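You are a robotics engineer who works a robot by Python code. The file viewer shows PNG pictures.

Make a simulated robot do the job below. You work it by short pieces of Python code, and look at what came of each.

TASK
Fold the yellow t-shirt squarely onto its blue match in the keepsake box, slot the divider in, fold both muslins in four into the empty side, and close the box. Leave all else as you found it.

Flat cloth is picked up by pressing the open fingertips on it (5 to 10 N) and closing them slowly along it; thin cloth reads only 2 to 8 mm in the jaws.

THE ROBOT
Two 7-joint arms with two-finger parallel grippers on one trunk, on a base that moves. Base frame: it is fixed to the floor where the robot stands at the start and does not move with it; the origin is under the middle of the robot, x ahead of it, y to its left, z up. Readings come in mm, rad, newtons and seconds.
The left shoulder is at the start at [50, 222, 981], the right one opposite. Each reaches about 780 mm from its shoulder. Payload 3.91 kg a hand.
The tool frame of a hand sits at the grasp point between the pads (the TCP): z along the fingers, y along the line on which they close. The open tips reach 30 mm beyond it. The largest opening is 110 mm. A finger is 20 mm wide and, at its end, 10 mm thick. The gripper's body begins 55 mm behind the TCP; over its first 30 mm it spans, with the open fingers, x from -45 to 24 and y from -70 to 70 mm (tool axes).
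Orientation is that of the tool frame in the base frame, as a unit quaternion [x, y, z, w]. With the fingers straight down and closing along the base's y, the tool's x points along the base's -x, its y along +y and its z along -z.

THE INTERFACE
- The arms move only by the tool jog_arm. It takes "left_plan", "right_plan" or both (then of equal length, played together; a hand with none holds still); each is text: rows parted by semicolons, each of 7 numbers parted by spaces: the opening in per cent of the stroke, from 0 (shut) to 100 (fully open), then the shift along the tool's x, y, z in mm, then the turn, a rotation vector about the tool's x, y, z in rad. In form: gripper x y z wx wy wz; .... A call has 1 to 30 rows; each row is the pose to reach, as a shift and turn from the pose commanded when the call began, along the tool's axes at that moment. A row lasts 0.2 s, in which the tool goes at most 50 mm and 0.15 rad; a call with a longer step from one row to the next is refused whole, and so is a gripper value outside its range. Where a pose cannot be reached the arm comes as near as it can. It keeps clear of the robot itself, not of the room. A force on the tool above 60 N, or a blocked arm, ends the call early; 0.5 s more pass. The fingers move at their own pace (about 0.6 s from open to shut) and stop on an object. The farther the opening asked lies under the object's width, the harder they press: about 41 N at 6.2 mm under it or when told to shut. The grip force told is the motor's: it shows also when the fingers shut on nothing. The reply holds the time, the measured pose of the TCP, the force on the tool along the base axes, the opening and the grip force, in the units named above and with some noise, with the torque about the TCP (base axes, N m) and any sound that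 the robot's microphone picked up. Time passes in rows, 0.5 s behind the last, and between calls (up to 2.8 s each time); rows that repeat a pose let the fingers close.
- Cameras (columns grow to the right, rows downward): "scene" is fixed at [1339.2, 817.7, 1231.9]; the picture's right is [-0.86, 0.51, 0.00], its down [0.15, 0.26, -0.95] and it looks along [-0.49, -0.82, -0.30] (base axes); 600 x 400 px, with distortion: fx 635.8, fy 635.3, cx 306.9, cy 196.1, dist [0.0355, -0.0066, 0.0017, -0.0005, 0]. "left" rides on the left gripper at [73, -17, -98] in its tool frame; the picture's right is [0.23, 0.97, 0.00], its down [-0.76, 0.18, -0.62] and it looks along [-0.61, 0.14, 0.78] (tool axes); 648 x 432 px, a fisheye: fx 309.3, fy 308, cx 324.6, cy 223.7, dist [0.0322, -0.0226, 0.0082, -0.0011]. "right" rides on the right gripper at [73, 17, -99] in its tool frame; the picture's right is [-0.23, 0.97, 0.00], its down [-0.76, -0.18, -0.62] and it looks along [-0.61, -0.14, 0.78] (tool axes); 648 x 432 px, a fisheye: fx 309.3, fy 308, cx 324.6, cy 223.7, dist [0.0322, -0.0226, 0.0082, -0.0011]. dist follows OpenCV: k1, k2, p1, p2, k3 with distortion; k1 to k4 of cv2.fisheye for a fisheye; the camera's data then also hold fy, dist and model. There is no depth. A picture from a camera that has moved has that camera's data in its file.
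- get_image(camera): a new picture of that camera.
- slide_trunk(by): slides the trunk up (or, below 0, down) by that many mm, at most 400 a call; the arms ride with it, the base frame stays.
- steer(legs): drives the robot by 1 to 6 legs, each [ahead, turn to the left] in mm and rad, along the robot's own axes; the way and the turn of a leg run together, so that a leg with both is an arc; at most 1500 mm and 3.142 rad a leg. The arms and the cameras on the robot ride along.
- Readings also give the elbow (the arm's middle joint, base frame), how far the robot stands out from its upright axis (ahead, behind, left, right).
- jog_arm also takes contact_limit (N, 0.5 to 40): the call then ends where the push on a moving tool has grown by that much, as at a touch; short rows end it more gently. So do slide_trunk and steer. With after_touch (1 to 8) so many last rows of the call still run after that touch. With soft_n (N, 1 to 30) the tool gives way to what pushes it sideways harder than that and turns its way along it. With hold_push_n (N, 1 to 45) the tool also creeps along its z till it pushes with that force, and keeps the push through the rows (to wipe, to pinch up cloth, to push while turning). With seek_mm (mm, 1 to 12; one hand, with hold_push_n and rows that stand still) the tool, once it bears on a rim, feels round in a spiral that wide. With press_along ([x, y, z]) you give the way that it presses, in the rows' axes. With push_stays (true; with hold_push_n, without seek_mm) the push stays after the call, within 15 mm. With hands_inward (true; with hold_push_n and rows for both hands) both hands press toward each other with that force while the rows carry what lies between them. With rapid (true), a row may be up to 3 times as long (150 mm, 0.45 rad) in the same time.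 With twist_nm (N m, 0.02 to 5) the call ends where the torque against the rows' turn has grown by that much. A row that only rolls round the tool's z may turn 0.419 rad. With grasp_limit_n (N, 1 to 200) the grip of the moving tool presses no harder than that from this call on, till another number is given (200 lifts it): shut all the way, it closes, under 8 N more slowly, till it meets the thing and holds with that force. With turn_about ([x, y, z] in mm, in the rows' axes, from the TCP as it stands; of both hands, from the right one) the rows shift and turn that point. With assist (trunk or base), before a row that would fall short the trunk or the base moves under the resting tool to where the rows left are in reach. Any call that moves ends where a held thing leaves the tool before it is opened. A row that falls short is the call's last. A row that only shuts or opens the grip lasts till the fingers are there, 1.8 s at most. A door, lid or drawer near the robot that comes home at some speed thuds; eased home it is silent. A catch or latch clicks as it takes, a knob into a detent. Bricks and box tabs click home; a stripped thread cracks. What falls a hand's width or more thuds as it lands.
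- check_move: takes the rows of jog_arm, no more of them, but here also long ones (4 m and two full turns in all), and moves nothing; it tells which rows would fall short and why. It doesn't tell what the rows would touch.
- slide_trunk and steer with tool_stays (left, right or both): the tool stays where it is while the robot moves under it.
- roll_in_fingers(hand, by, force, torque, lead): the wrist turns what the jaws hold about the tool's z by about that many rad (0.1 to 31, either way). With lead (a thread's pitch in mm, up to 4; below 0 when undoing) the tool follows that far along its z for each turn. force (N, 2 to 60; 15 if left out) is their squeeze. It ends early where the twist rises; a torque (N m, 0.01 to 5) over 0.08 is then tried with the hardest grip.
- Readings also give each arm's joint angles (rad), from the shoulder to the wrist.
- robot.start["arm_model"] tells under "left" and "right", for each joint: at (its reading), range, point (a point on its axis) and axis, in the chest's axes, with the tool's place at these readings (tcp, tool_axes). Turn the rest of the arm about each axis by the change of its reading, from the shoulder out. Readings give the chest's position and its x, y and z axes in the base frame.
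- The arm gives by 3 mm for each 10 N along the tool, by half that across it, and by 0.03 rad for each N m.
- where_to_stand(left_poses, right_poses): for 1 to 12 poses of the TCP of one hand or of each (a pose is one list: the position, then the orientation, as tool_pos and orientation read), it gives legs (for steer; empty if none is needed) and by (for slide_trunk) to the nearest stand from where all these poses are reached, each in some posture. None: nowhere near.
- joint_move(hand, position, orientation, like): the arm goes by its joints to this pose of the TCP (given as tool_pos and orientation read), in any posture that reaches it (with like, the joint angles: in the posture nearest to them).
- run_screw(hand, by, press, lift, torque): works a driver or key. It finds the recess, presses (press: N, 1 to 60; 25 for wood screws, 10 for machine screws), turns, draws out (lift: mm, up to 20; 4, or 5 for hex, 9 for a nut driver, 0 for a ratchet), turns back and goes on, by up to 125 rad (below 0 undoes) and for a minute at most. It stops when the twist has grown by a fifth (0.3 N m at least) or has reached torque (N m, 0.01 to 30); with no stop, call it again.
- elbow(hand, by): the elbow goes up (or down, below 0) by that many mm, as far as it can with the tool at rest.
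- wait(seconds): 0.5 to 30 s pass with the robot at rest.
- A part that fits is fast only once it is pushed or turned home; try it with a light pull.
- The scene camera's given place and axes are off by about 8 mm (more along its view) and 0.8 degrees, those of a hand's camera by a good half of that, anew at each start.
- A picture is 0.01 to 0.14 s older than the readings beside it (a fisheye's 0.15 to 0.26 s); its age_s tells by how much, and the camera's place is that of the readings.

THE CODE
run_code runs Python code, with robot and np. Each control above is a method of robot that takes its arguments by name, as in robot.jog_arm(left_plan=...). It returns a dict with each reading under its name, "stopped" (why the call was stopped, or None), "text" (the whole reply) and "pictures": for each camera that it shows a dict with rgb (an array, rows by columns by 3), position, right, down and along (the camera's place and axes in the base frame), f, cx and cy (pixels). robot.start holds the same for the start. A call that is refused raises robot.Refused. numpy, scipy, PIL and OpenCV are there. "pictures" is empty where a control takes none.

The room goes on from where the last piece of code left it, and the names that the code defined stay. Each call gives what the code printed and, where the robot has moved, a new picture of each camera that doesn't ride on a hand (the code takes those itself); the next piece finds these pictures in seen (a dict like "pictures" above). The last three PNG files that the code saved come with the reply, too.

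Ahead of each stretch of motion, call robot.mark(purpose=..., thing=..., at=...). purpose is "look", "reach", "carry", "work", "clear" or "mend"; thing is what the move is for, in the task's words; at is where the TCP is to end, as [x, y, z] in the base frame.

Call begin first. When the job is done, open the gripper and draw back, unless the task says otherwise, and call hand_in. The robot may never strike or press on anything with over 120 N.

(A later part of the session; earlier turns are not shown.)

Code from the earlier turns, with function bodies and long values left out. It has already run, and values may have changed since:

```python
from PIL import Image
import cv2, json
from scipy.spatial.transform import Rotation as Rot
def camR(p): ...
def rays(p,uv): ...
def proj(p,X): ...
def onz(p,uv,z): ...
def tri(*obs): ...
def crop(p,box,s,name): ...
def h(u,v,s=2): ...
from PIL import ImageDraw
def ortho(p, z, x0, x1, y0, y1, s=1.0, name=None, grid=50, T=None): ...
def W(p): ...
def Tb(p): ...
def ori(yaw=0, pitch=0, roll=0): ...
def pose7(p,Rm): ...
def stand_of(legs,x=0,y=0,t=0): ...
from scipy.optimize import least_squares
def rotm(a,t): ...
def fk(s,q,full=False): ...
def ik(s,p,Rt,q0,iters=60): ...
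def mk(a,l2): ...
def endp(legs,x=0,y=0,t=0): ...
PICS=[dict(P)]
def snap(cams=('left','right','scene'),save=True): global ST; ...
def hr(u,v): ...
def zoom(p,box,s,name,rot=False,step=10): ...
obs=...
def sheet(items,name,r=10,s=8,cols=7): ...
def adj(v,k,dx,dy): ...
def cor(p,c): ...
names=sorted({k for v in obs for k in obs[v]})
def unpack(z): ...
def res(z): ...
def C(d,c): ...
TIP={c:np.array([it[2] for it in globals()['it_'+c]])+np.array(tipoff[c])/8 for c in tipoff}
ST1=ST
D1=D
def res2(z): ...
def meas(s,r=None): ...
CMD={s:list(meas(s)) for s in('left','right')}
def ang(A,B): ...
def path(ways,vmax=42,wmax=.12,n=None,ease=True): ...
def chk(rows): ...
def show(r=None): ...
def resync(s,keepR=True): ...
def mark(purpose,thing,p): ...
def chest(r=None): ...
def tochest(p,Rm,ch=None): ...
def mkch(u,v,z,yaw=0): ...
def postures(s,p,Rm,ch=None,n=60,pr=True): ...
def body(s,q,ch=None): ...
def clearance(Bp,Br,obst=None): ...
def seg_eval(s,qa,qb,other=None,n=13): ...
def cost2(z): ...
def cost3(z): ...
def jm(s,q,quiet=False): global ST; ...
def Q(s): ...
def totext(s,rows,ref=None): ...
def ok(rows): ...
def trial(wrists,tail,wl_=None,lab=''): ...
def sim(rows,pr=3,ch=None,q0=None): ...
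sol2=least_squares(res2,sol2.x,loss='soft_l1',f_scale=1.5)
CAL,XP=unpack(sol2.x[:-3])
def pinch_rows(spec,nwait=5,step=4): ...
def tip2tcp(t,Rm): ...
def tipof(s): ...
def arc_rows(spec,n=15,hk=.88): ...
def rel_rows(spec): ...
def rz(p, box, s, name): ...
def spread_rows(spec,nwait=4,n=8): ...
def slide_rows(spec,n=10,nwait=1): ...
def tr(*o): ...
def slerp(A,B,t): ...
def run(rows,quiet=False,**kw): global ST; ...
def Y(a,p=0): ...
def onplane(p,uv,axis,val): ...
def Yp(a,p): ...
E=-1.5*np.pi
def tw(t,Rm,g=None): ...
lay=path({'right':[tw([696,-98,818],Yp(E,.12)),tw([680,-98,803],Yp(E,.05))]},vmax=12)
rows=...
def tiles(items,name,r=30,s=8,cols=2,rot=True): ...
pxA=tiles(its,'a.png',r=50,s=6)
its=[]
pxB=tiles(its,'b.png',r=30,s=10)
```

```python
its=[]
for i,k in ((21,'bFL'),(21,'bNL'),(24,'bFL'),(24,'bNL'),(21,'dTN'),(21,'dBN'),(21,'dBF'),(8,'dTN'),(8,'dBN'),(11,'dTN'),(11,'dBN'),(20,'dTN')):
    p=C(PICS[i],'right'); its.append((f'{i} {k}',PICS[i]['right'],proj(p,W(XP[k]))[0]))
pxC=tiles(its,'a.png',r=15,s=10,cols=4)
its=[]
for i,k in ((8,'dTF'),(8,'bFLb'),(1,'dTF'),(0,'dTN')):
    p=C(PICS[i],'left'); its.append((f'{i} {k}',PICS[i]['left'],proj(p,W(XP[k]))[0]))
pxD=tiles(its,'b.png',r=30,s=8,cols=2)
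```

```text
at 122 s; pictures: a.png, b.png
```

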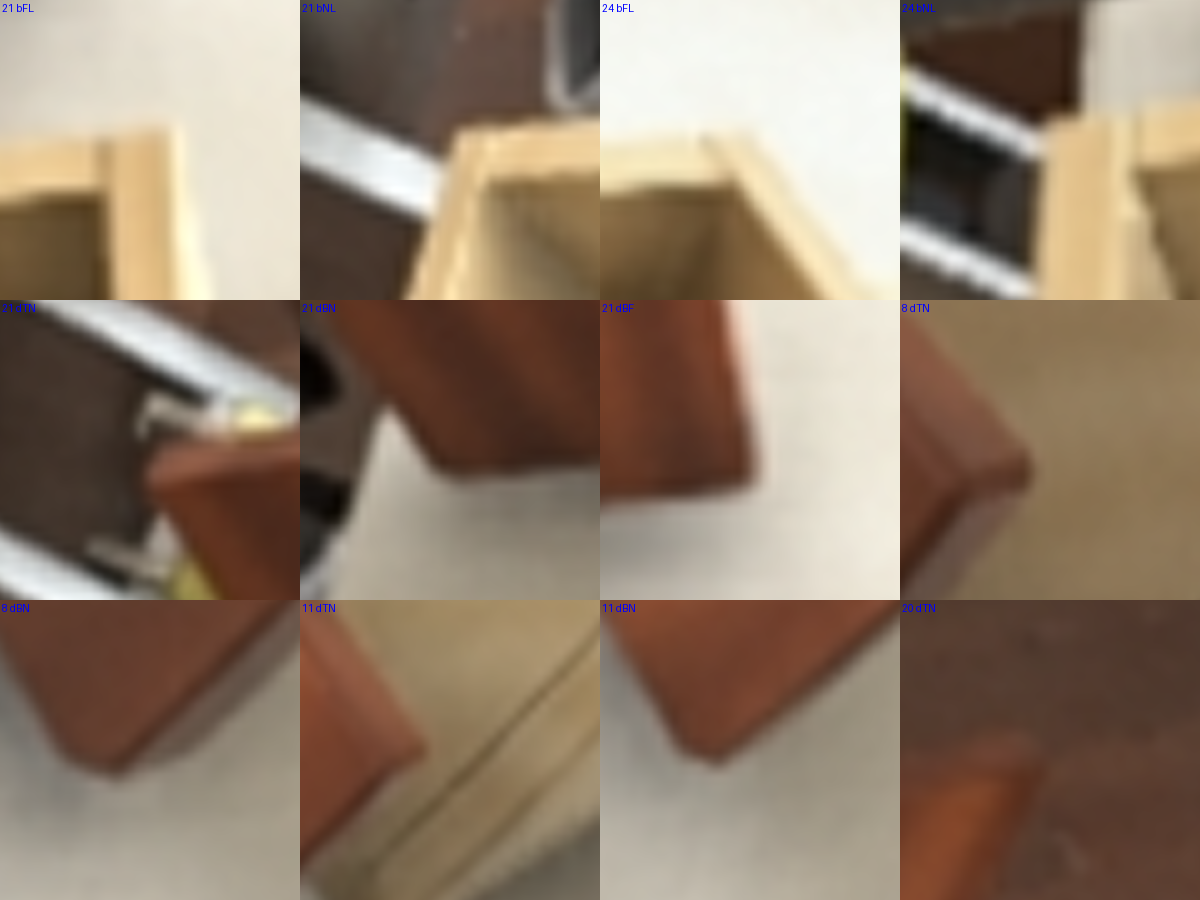

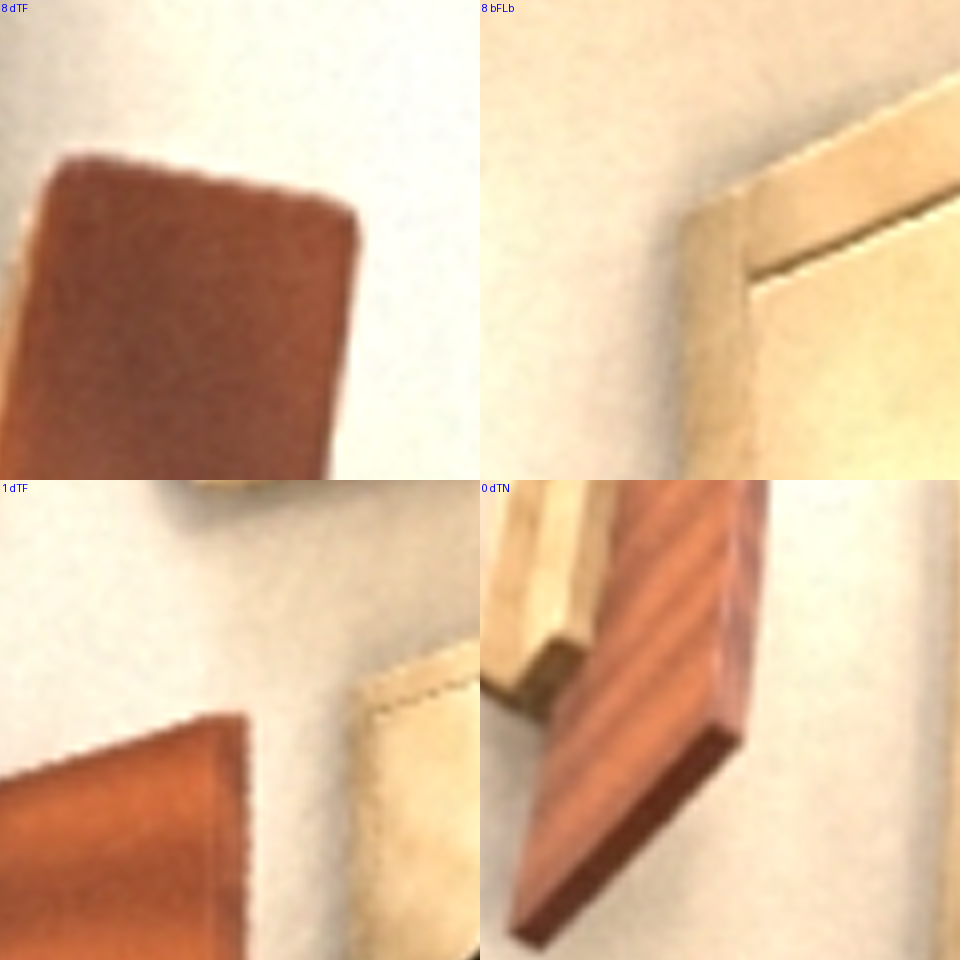

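```python
OB=[]  # (pic index, camera, name, uv)
vmap={'S':(0,'scene'),'L0':(0,'left'),'R0':(0,'right'),'L1':(1,'left'),'R1':(1,'right'),'L2':(2,'left'),'R2':(2,'right')}
for v in obs:
    for k,uv in obs[v].items():
        if k.startswith('d') and v!='S': continue
        if (v,k) in (('R2','bFL'),('R2','slB')): continue
        OB.append((*vmap[v],k+'l' if k.startswith('d') else k,uv))
for i,k,xy in [(21,'bFL',(168,124)),(21,'bFLi',(105,196)),(21,'bNL',(460,129)),(21,'bNLi',(485,179)),(24,'bFL',(742,129)),(24,'bFLi',(736,181)),(24,'bNL',(1044,119)),(24,'bNLi',(1134,171)),
               (21,'dTNl',(157,446)),(21,'dTNr',(147,482)),(8,'dTNl',(965,490)),(8,'dTNr',(1035,472)),(11,'dTNl',(385,768)),(11,'dTNr',(428,750)),(21,'dBNr',(450,484)),(21,'dBFr',(761,488)),(8,'dBNl',(92,800)),(11,'dBNl',(700,778))]: OB.append((i,'right',k,pxC(*xy)))
for i,k,xy in [(8,'dTFl',(52,150)),(8,'dTFr',(363,203)),(8,'bFLb',(682,218)),(1,'dTFl',(212,713)),(1,'dTFr',(248,713)),(0,'dTNl',(715,722)),(0,'dTNr',(743,741)),(0,'dBNl',(509,933)),(0,'dBNr',(541,952))]: OB.append((i,'left',k,pxD(*xy)))
for i,l in [(1,[(307,414),(333,410),(382,403),(407,399)]),(22,[(679,341),(693,378),(719,444),(733,481)]),(23,[(73,976),(88,1013),(118,1079),(135,1118)]),(24,[(747,908),(759,941),(781,999),(793,1032)])]:
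    for k,xy in zip('abcd',l): OB.append((i,'right','r'+k,pxA(*xy)))
OB+=[(22,'right','rTa',pxA(1125,106)),(24,'right','rTa',pxA(1088,762)),(1,'right','rNa',pxB(187,232)),(1,'right','rNd',pxB(500,181)),(21,'right','lidFL',hr(829,399)),(21,'right','knob',hr(856,692)),(20,'right','lidFL',hr(303,514))]
par0=dict(bu=762,bv=-197.5,byaw=0,bL=400,bW=236,bH=90,bt=7,zf=768,rv=0,rg=9,rw=4,rd=5,rz=835,du=751,dv=105,dyaw=0,dL=220,dH=72,dt=6,dz=767,dlean=0,zt=760)
free=[k for k in names if k[0] not in'bd']
def model(m):
    X={}; Rb=Rot.from_euler('z',m['byaw']/1000).as_matrix(); f=lambda a,b,z:np.array([m['bu'],m['bv'],0])+Rb@np.array([a,b,z]); top=m['zt']+m['bH']
    for n,a in(('N',-1),('F',1)):
        for l,b in(('L',1),('R',-1)):
            X['b'+n+l]=f(a*m['bW']/2,b*m['bL']/2,top); X['b'+n+l+'b']=f(a*m['bW']/2,b*m['bL']/2,m['zt']); X['b'+n+l+'i']=f(a*(m['bW']/2-m['bt']),b*(m['bL']/2-m['bt']),top)
    uf=m['bW']/2-m['bt']-m['rd']
    for k,b in zip('abcd',[m['rg']/2+m['rw'],m['rg']/2,-m['rg']/2,-m['rg']/2-m['rw']]):
        X['r'+k]=f(uf,m['rv']+b,m['zf']); X['rT'+k]=f(uf,m['rv']+b,m['rz']); X['rN'+k]=f(-uf,m['rv']+b,m['rz'])
    X['slotc']=f(0,m['rv'],m['zf'])
    Rd=Rot.from_euler('z',m['dyaw']/1000).as_matrix()@Rot.from_euler('x',m['dlean']/1000).as_matrix()
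    for t,z in(('T',m['dH']),('B',0)):
        for n,a in(('N',-1),('F',1)):
            for l,b in(('l',1),('r',-1)): X['d'+t+n+l]=np.array([m['du'],m['dv'],m['dz']])+Rd@np.array([a*m['dL']/2,b*m['dt']/2,z])
    return X
PK=list(par0)
def unp(z):
    c={n:z[6*i:6*i+6]*np.r_[1,1,1,.001,.001,.001] for i,n in enumerate(['scene','left','right'])}
    m=dict(zip(PK,z[21:21+len(PK)])); X=model(m); o=21+len(PK)
    for i,k in enumerate(free): X[k]=z[o+3*i:o+3*i+3]
    return c,m,X
def res4(z,pr=False):
    c,m,X=unp(z); r=[]
    for key in sorted({(o[0],o[1]) for o in OB}):
        l=[o for o in OB if (o[0],o[1])==key]; p=cor(PICS[key[0]][key[1]],c[key[1]]); Xs=W([X[o[2]] for o in l])
        e=proj(p,Xs)-np.array([o[3] for o in l]); dist=np.linalg.norm(Xs-p['position'],axis=1)
        sg=np.sqrt(.6**2+(0 if key[1]=='scene' else (.8*309/dist)**2))*np.ones(len(l))
        r+=list((e/sg[:,None]).ravel())
        if pr: print(key,{o[2]:tuple(x.round(1).tolist()) for o,x in zip(l,e)})
    r+=list(z[:6]/[6,6,12,10,10,10])+list(z[6:12]/[3,3,5,6,6,6])+list(z[12:18]/[3,3,5,6,6,6])
    a,b,e=z[18:21]
    for s in TIP:
        p=cor(D1[s],c[s]); Rt=Rot.from_quat(ST1[s+'_orientation']).as_matrix(); t=np.array(ST1[s+'_tool_pos'])
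        r+=list(((proj(p,[t+Rt@np.array([i*a,j*b,e]) for i in(-1,1) for j in(-1,1)])-TIP[s])/.8).ravel())
    r+=[(a-10)/1,(b-55)/.7,(e-30)/1,(m['zt']-760)/.7]
    for k in ['slT','slB','srT','srB','hemL','hemR','colL','colR']: r.append((X[k][2]-m['zt']-3.5)/1.5)
    for k in ['lidNR','lidFL','lidFR']: r.append((X[k][2]-X['lidNL'][2])/.3)
    r+=list((X['lidNL']+X['lidFR']-X['lidNR']-X['lidFL'])[:2]/.3); e1=X['lidNR']-X['lidNL']; e2=X['lidFL']-X['lidNL']; r.append(e1@e2/np.linalg.norm(e1)/.3)
    r+=list(((X['lidNL']+X['lidFR'])/2-X['knob'])[:2]/1)+[(X['rugL'][2]-3)/3,(X['rugR'][2]-3)/3,(m['rd']-5)/2,m['dlean']/40]
    return np.array(r)
z0=np.r_[sol2.x[:18],sol2.x[-3:],[par0[k] for k in PK],np.concatenate([XP[k] for k in free])]
s4=least_squares(res4,z0,loss='soft_l1',f_scale=1.5)
CAL4,M,X4=unp(s4.x); sd=np.sqrt(np.diag(np.linalg.inv(s4.jac.T@s4.jac)))
print(s4.x[:18].reshape(3,6),s4.x[18:21],np.sqrt(np.mean(s4.fun**2)))
print({k:(round(float(M[k]),1),round(float(sd[21+i]),1)) for i,k in enumerate(PK)})
for k in('slotc','knob','lidNL','lidFL','lidFR','lidNR'): print(k,X4[k])
_=res4(s4.x,True)
```

```text
[[  0.54  -3.04   0.1   19.01  -9.36 -19.04]
 [ -0.11  -5.19  -9.36  -3.66   2.52  -5.26]
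 [ -1.01   0.02  -1.64  -0.46   0.27   8.46]] [ 9.54 55.38 29.9 ] 0.6105556188458073
{'bu': (764.0, 0.5), 'bv': (-196.7, 0.5), 'byaw': (4.8, 1.8), 'bL': (404.0, 1.1), 'bW': (238.2, 0.6), 'bH': (90.5, 0.8), 'bt': (6.7, 0.6), 'zf': (764.0, 1.1), 'rv': (-12.2, 0.6), 'rg': (10.0, 0.7), 'rw': (5.8, 0.4), 'rd': (4.5, 0.7), 'rz': (840.4, 1.4), 'du': (752.4, 0.4), 'dv': (107.3, 0.7), 'dyaw': (4.2, 3.5), 'dL': (221.9, 0.6), 'dH': (71.8, 0.8), 'dt': (7.1, 0.7), 'dz': (765.6, 0.9), 'dlean': (1.2, 10.7), 'zt': (759.9, 0.6)}
slotc [ 764.03 -208.89  763.97]
knob [1063.11 -132.18  795.57]
lidNL [917.19  49.71 769.57]
lidFL [1152.7    83.27  769.52]
lidFR [1209.43 -314.21  769.58]
lidNR [ 973.89 -347.78  769.58]
(0, 'left') {'hemL': (-0.3, -0.2), 'bNL': (0.3, 0.5), 'bNLb': (0.4, -0.0), 'rugR': (-0.3, -0.7), 'dTNl': (0.4, 0.4), 'dTNr': (-0.2, 0.5), 'dBNl': (0.7, -0.6), 'dBNr': (0.9, -0.3)}
(0, 'right') {'hemL': (-0.5, 0.1), 'rugR': (0.3, 0.5), 'rugL': (-0.0, -0.0), 'bNRb': (0.3, 0.1)}
(0, 'scene') {'slT': (0.2, -0.1), 'slB': (0.2, 0.1), 'hemL': (0.5, -0.3), 'hemR': (-0.7, -1.0), 'srB': (0.1, 0.6), 'srT': (-0.5, 0.0), 'colL': (-0.0, -0.3), 'colR': (-0.2, -0.1), 'lidNL': (0.1, 0.5), 'lidFL': (0.1, -0.4), 'lidFR': (0.6, 0.1), 'lidNR': (-0.3, 0.2), 'dTNl': (0.0, 1.0), 'dTFl': (-0.0, 1.1), 'dBNl': (-0.1, -0.1), 'dBFl': (-0.3, 0.4), 'bNL': (0.2, -0.0), 'bFL': (-0.4, -0.8), 'bFR': (-0.1, -0.4), 'bNR': (0.5, -0.7), 'bFLb': (0.3, 0.0), 'knob': (-0.2, 0.2)}
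(1, 'left') {'slT': (0.0, 0.4), 'slB': (-0.3, 0.1), 'srT': (0.0, -0.6), 'srB': (-0.3, 0.0), 'colL': (0.4, 0.3), 'lidNL': (-0.7, -0.2), 'lidFL': (-0.3, 1.1), 'bFLb': (1.3, 0.5), 'knob': (-0.3, 0.2), 'dTFl': (-0.2, 0.0), 'dTFr': (-0.3, 0.2)}
(1, 'right') {'bNL': (-0.8, -0.1), 'bNR': (0.2, 1.1), 'colR': (0.4, -0.1), 'ra': (0.1, -0.3), 'rb': (-0.0, -0.1), 'rc': (0.2, 0.2), 'rd': (-0.1, 0.3), 'rNa': (0.6, -0.6), 'rNd': (0.5, -0.3)}
(2, 'left') {'slB': (0.0, 0.3), 'colL': (-0.2, -0.2), 'colR': (-0.3, -0.1)}
(2, 'right') {'hemL': (0.6, 0.4), 'hemR': (0.3, -1.2)}
(8, 'left') {'dTFl': (-1.2, -1.8), 'dTFr': (1.6, -1.7), 'bFLb': (-0.2, 0.1)}
(8, 'right') {'dTNl': (0.2, -0.2), 'dTNr': (-0.3, 0.3), 'dBNl': (-0.1, 0.5)}
(11, 'right') {'dTNl': (-1.1, 0.2), 'dTNr': (-1.1, 0.8), 'dBNl': (-1.1, 0.3)}
(20, 'right') {'lidFL': (0.4, -0.9)}
(21, 'right') {'bFL': (-0.4, 0.2), 'bFLi': (-0.0, 0.9), 'bNL': (0.1, -0.3), 'bNLi': (-0.0, -0.2), 'dTNl': (-0.9, 0.2), 'dTNr': (-0.2, -0.2), 'dBNr': (0.7, 0.3), 'dBFr': (-0.1, 0.1), 'lidFL': (0.6, -0.3), 'knob': (0.2, -0.1)}
(22, 'right') {'ra': (-0.1, 0.1), 'rb': (-0.4, -0.1), 'rc': (-0.5, 0.0), 'rd': (-0.6, -0.1), 'rTa': (-2.9, -0.5)}
(23, 'right') {'ra': (0.6, 0.1), 'rb': (0.1, -0.2), 'rc': (0.0, -0.4), 'rd': (0.1, -0.3)}
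(24, 'right') {'bFL': (-0.2, -0.2), 'bFLi': (1.2, -0.1), 'bNL': (-0.7, -1.2), 'bNLi': (0.3, -0.7), 'ra': (0.5, 0.3), 'rb': (0.3, 0.3), 'rc': (0.2, 0.3), 'rd': (0.1, 0.2), 'rTa': (1.2, -1.4)}
at 122 s; pictures: none, as the robot has not moved
```

```python
CAL=CAL4
Od=ori(yaw=-np.pi+.004)
rows=path({'right':[([738,10,925],ori(yaw=-3.9),36),([752.4,100,900],ori(yaw=-3.2),36),([752.4,107.3,875],Od,36),([752.4,107.3,843],Od,36)]},wmax=.14)
sim(rows,pr=20)
if ok(rows):
    mark('reach','divider',rows['right'][-1][0]); run(rows); D=snap(('right','scene'))
```

```text
right 0 [720. -88. 922.] [ 2.32  1.46 -1.85  2.22 -1.24  1.86  2.31] elbow [ 513. -274. 1014.] 0 0.0
right 13 [752. 107. 843.] [ 1.98  0.76 -1.82  2.2  -1.31  1.43  1.39] elbow [ 682. -170. 1068.] 0 0.0
check 14 rows: every row is in reach
left  pos [905.  460.2 972.9] err [ 0.   0.2 -2.1] aerr 0.004 F [0.6 0.8 0.1] grip 61.1 0.0N elbow [ 683.  631. 1094.] q [2.063, 0.651, -1.73, 1.374, -1.213, 1.787, -2.423]
right pos [752.  107.3 840.3] err [-0.4  0.  -2.7] aerr 0.009 F [ 1.1 -0.5  0.2] grip 34.3 0.1N elbow [ 681. -169. 1070.] q [2.0, 0.757, -1.85, 2.194, -1.297, 1.415, 1.374]
stopped: None | chest [416. 241. 980.] | time_s: 125.4 / right joints allow a turn about the tool's z of: [1.92, -4.363]
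pics 25
at 125 s; pictures: scene, right.png
```

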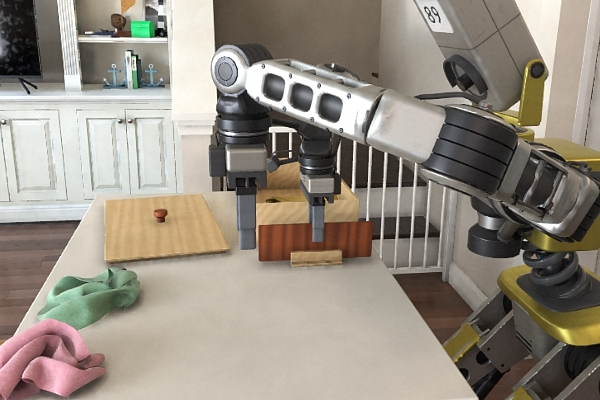

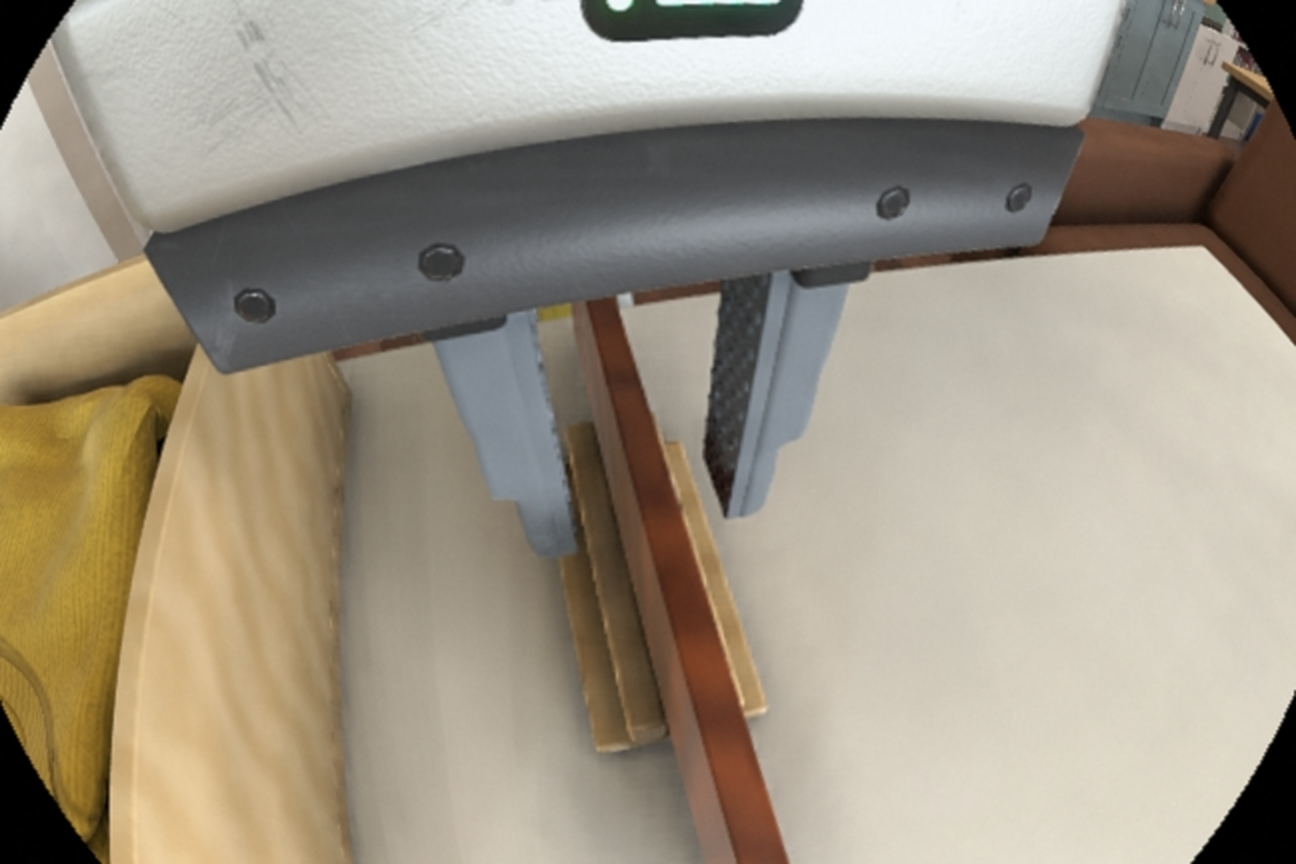

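```python
for s in CMD: CMD[s][0]=CMD[s][0]-[0,0,2.1]
Rc=C(D,'right')
print(Tb(onz(Rc,[hr(587,303),hr(615,298),hr(700,715),hr(745,715)],837.4)).round(1))
print(Rot.from_matrix(meas('right')[1]@Od.T).as_rotvec()*1000)
p0=CMD['right'][0].copy()
mark('reach','divider',p0); run({'right':[(p0,Od,g) for g in (24,14,0,0)]})
G0=meas('right')
rows=path({'right':[(p0+[0,0,45],Od,0)]},vmax=18)
mark('carry','divider',[764,-208.9,932]); r=run(rows); D=snap(('right','scene'))
```

```text
[[707.8 103.2 837.4]
 [707.6 110.5 837.4]
 [809.6 103.7 837.4]
 [811.5 110.8 837.4]]
[0.46 8.24 3.85]
left  pos [905.1 460.1 972.8] err [ 0.1  0.1 -0.1] aerr 0.004 F [0.5 0.6 0.1] grip 61.1 0.1N elbow [ 683.  630. 1094.] q [2.063, 0.651, -1.73, 1.374, -1.213, 1.787, -2.423]
right pos [752.5 107.2 841.2] err [ 0.1 -0.1  0.3] aerr 0.005 F [ 1.5 -0.9  0.7] grip 7.3 41.0N elbow [ 681. -169. 1071.] q [2.004, 0.757, -1.85, 2.197, -1.304, 1.415, 1.379]
stopped: None | chest [416. 241. 980.] | time_s: 127.0 / right joints allow a turn about the tool's z of: [1.92, -4.363]
left  pos [905.2 460.1 972.8] err [ 0.2  0.1 -0.1] aerr 0.004 F [0.5 0.7 0.1] grip 61.1 0.1N elbow [ 683.  630. 1094.] q [2.063, 0.651, -1.73, 1.374, -1.213, 1.787, -2.423]
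right pos [752.3 107.1 886.3] err [-0.1 -0.2  0.4] aerr 0.005 F [-0.5 -0.2  0.1] grip 7.3 41.2N elbow [ 673. -170. 1088.] q [2.079, 0.761, -1.772, 2.155, -1.183, 1.506, 1.349]
stopped: None | chest [416. 241. 980.] | time_s: 128.3 / right joints allow a turn about the tool's z of: [2.094, -4.363]
pics 26
at 128 s; pictures: scene, right.png
```

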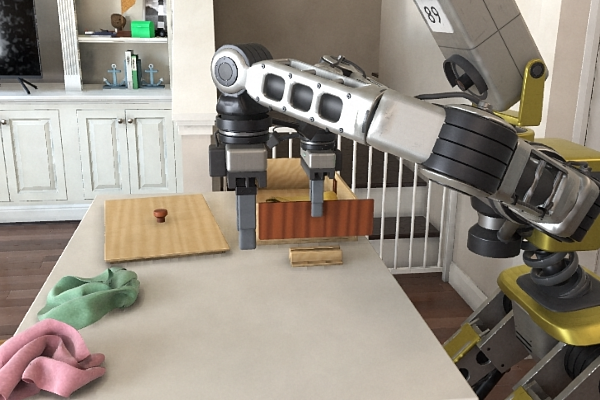

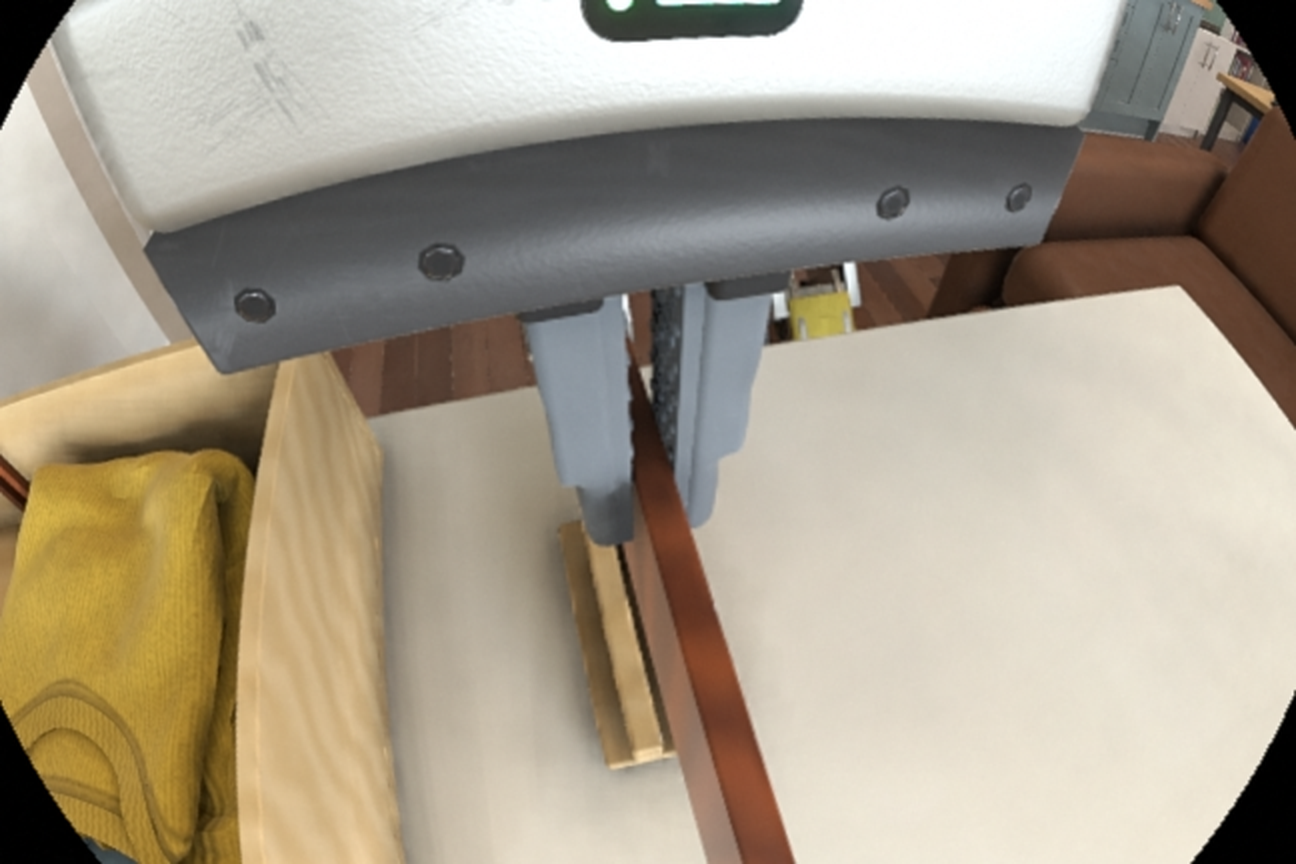

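```python
Od2=ori(yaw=-np.pi+.0045)
rows=path({'right':[([754,85,940],Od,0),([760,-60,958],Od2,0),([764,-195,948],Od2,0),([764.1,-208.9,931],Od2,0)]},vmax=40)
if ok(rows):
    run(rows); D=snap(('right','scene'))
    zoom(D['scene'],(220,110,380,230),7,'c.png')
    print(Rot.from_matrix(meas('right')[1]@G0[1].T).as_rotvec()*1000)
```

```text
check 11 rows: every row is in reach
left  pos [905.  460.2 972.8] err [ 0.   0.2 -0.1] aerr 0.004 F [0.6 0.3 0. ] grip 61.1 0.1N elbow [ 683.  631. 1095.] q [2.061, 0.653, -1.731, 1.374, -1.213, 1.787, -2.423]
right pos [ 763.9 -209.8  929.9] err [-0.2 -0.9 -1.1] aerr 0.004 F [ 2.2  0.9 -0.1] grip 7.3 41.4N elbow [ 509. -276. 1001.] q [2.124, 1.492, -1.686, 1.784, -1.429, 1.988, 0.321]
stopped: None | chest [416. 241. 980.] | time_s: 130.8 / right joints allow a turn about the tool's z of: [2.618, -3.316]
pics 27
[-0.38  1.96 -0.  ]
at 131 s; pictures: scene, right.png, c.png
```

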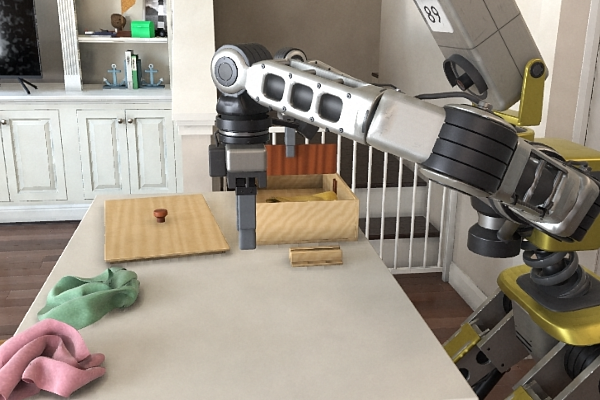

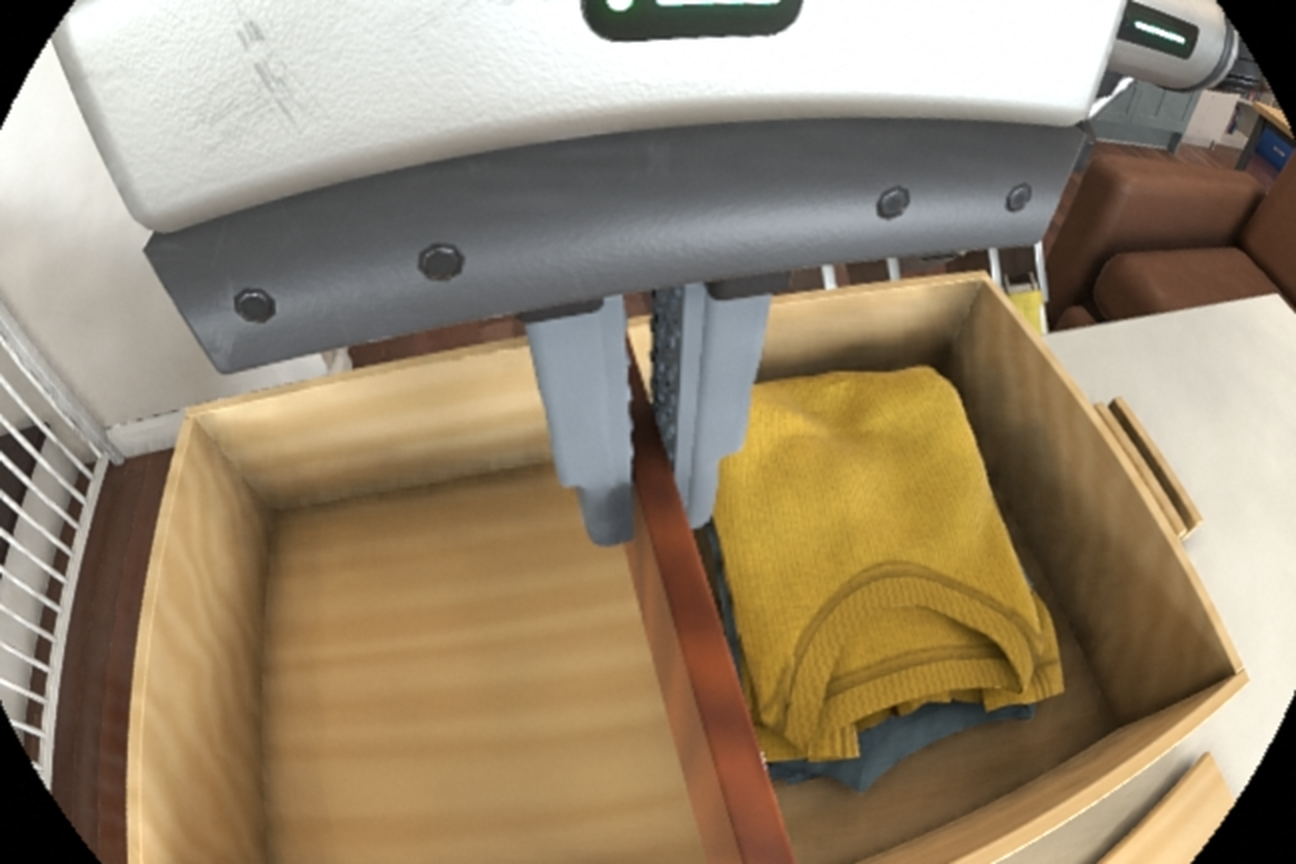

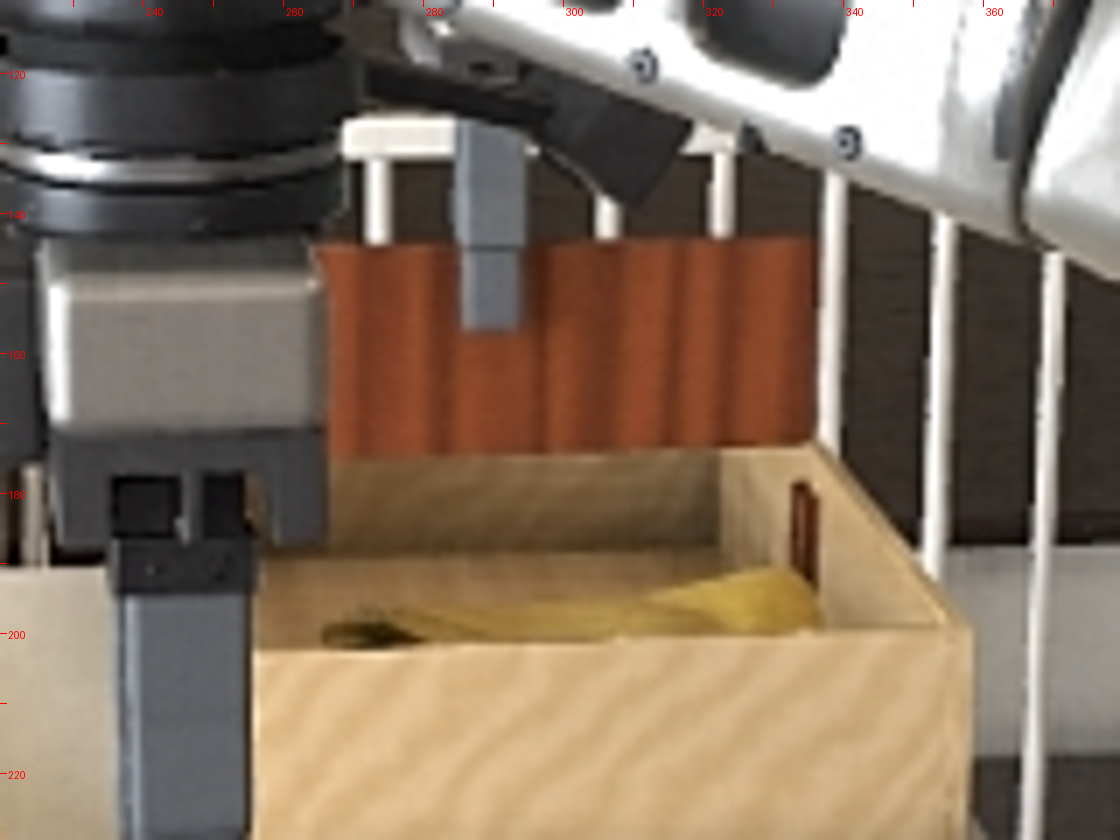

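```python
Rc=C(D,'right'); its=[(k,Rc,proj(Rc,W(X4[k]))[0]) for k in('bNR','bNRi','bNL','bNLi','bFL','bFLi')]
sheet(its,'a.png',r=12,s=12,cols=3)
for k,uv in(('bNR',hr(185,408)),('bNL',hr(987,272)),('bFL',hr(1248,679))): print(k,Tb(onz(Rc,[uv],850.4))[0]-X4[k])
ortho(Rc,800,640,900,-220,20,4,'b.png',25,W)
```

```text
bNR [0.44 0.48 0.05]
bNL [ 2.34 -2.3   0.05]
bFL [-2.7  -4.21  0.05]
at 131 s; pictures: a.png, b.png
```

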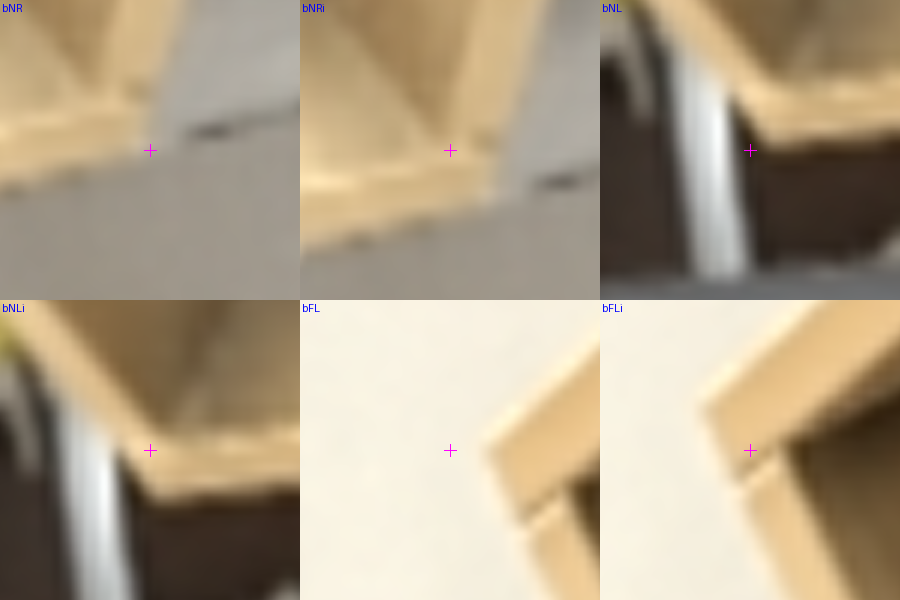

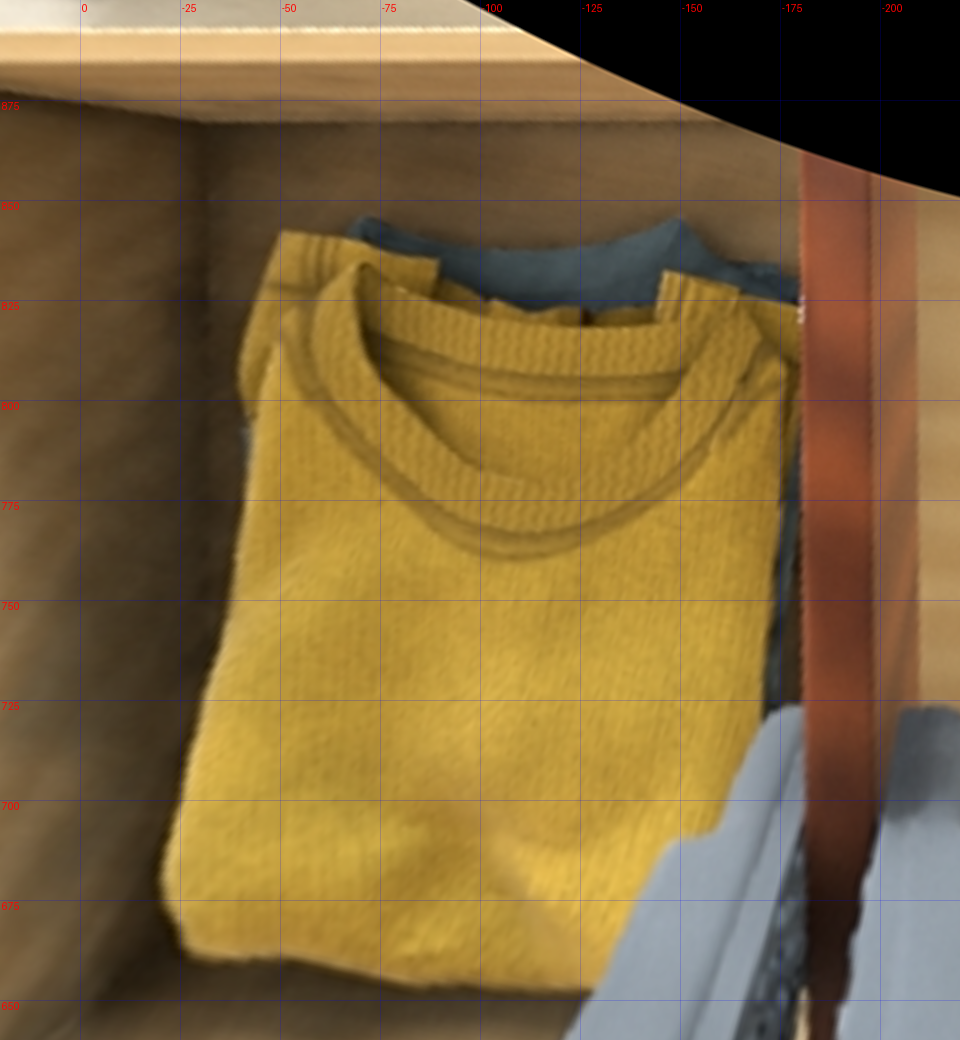

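```python
p0=CMD['right'][0].copy()
zs=np.r_[np.linspace(p0[2],910,6)[1:],np.linspace(910,837,15)[1:]]
rows={'right':[(np.array([764.3,-208.9,z]),Od2,0) for z in zs]}
mark('work','divider',[764.3,-208.9,840]); r=run(rows,contact_limit=8); D=snap(('right','scene'))
zoom(D['scene'],(220,110,380,230),7,'c.png')
```

```text
left  pos [905.  460.3 972.7] err [ 0.   0.3 -0.2] aerr 0.004 F [0.6 0.7 0.4] grip 61.1 0.0N elbow [ 683.  631. 1095.] q [2.061, 0.653, -1.731, 1.374, -1.213, 1.787, -2.423]
right pos [ 764.3 -209.1  842.2] err [ 0.  -0.2  5.2] aerr 0.004 F [-0.8  0.3  1.8] grip 7.3 41.0N elbow [ 489. -279.  983.] q [1.946, 1.58, -1.77, 1.883, -1.52, 1.74, 0.311]
stopped: stopped in row 19 (right hand): the force on the tool changed by as much as was asked; the commanded pose now lies on the row's line, as far along as the tool got | chest [416. 241. 980.] | time_s: 135.5 / right joints allow a turn about the tool's z of: [2.618, -3.316] / stopped in row 19 (right hand): the force on the tool changed by as much as was asked; the commanded pose now lies on the row's line, as far along as the tool got
resync right
pics 28
at 135 s; pictures: scene, right.png, c.png
```

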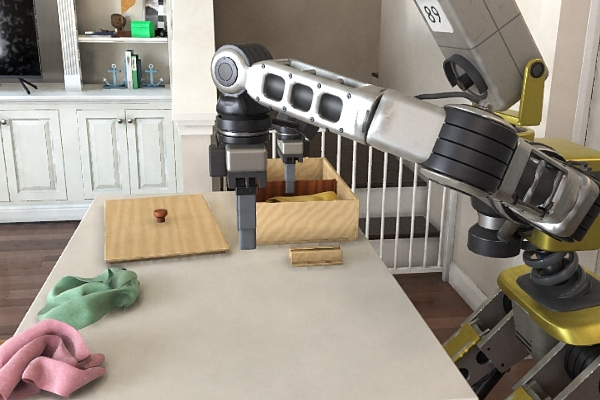

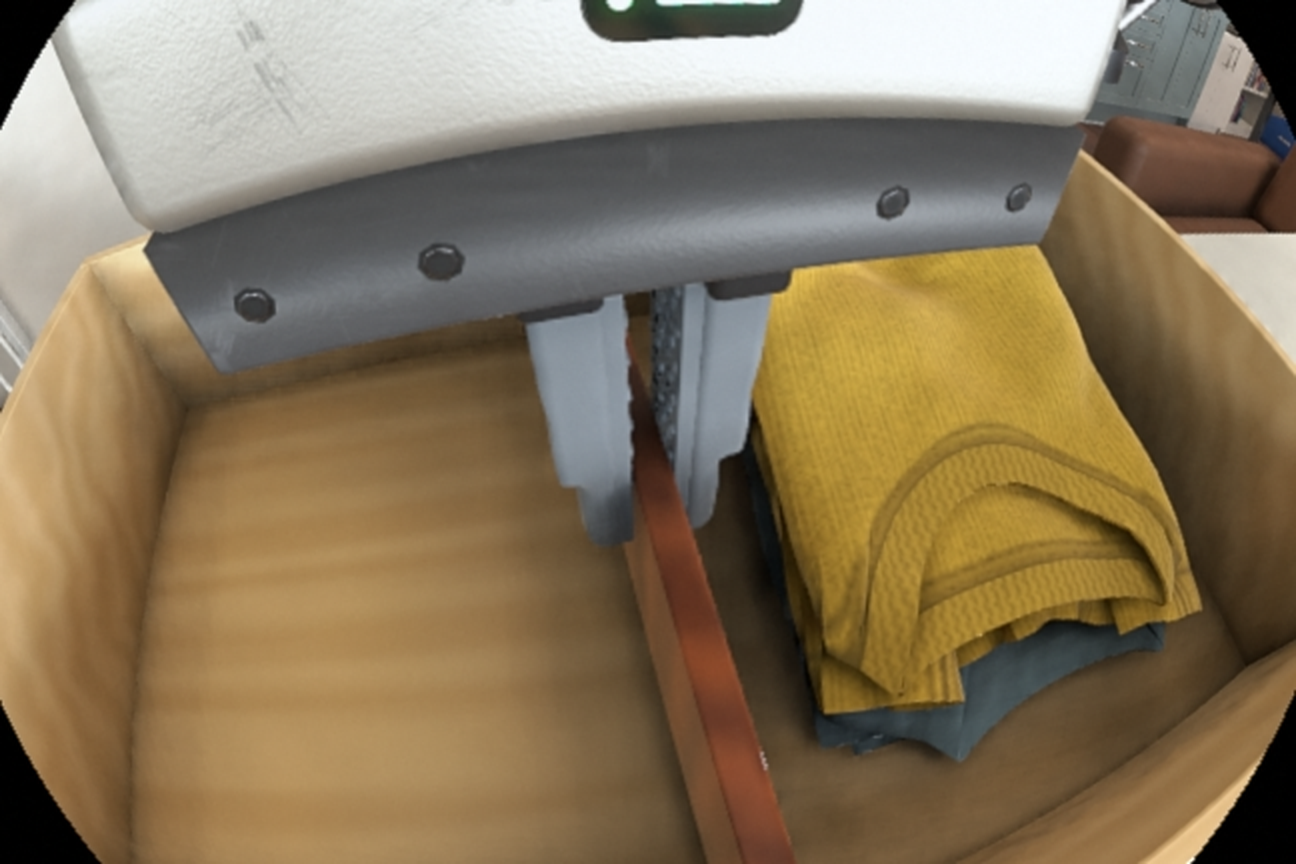

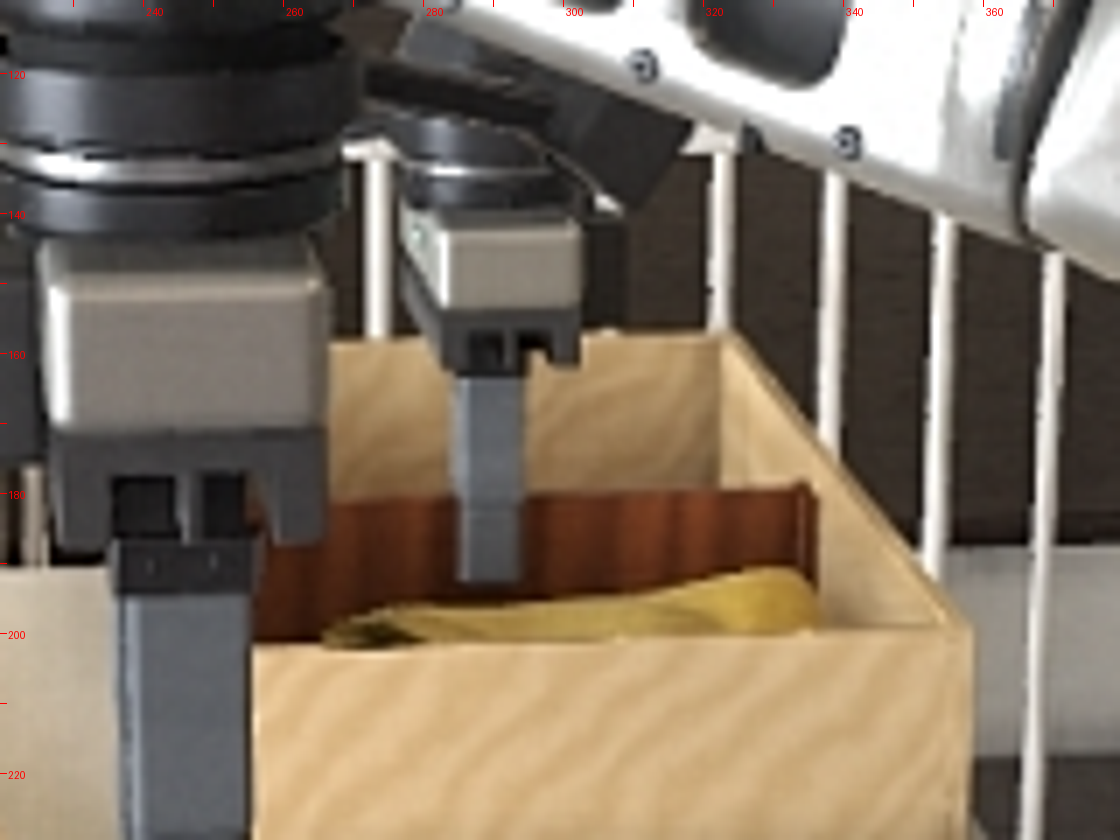

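```python
def view(p,center,half,px=500,up=(1,0,0)):
    """pinhole view from the camera's place toward a table-frame point; returns picture and pixel->ray function"""
    o=Tb(p['position']); c=np.array(center,float); z=c-o; d=np.linalg.norm(z); z/=d
    x=np.cross(z,np.array(up,float)); x/=np.linalg.norm(x); y=np.cross(z,x)
    g=(np.arange(px)-(px-1)/2)/px*2*half; A,B=np.meshgrid(g,g)
    Pp=c+A.ravel()[:,None]*x+B.ravel()[:,None]*y
    uv=proj(p,W(Pp)).astype(np.float32)
    im=cv2.remap(p['rgb'],uv[:,0].reshape(px,px),uv[:,1].reshape(px,px),cv2.INTER_CUBIC)
    def back(a,b): return proj(p,W(c+(a-(px-1)/2)/px*2*half*x+(b-(px-1)/2)/px*2*half*y))[0]
    return Image.fromarray(im),back
def multi(lst,center,half,name,px=600,cols=2):
    out=Image.new('RGB',(cols*px,((len(lst)+cols-1)//cols)*px)); bk=[]
    for j,(i,c) in enumerate(lst):
        p=C(PICS[i],c); im,b=view(p,center,half,px,up=(0,0,1) if c=='scene' else (1,0,0)); ImageDraw.Draw(im).text((3,3),f'{i} {c} cam {Tb(p["position"]).round()}',fill=(0,0,255))
        out.paste(im,((j%cols)*px,(j//cols)*px)); bk.append((p,b))
    out.save(name)
    def ob(x,y):
        p,b=bk[int(y//px)*cols+int(x//px)]; return (p,b(x%px,y%px))
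    return ob
obG=multi([(20,'right'),(16,'right'),(18,'left'),(0,'scene')],[1155,230,775],125,'a.png')
obP=multi([(16,'left'),(1,'left'),(15,'left'),(0,'scene')],[1180,450,780],110,'b.png')
```

```text
at 135 s; pictures: a.png, b.png
```

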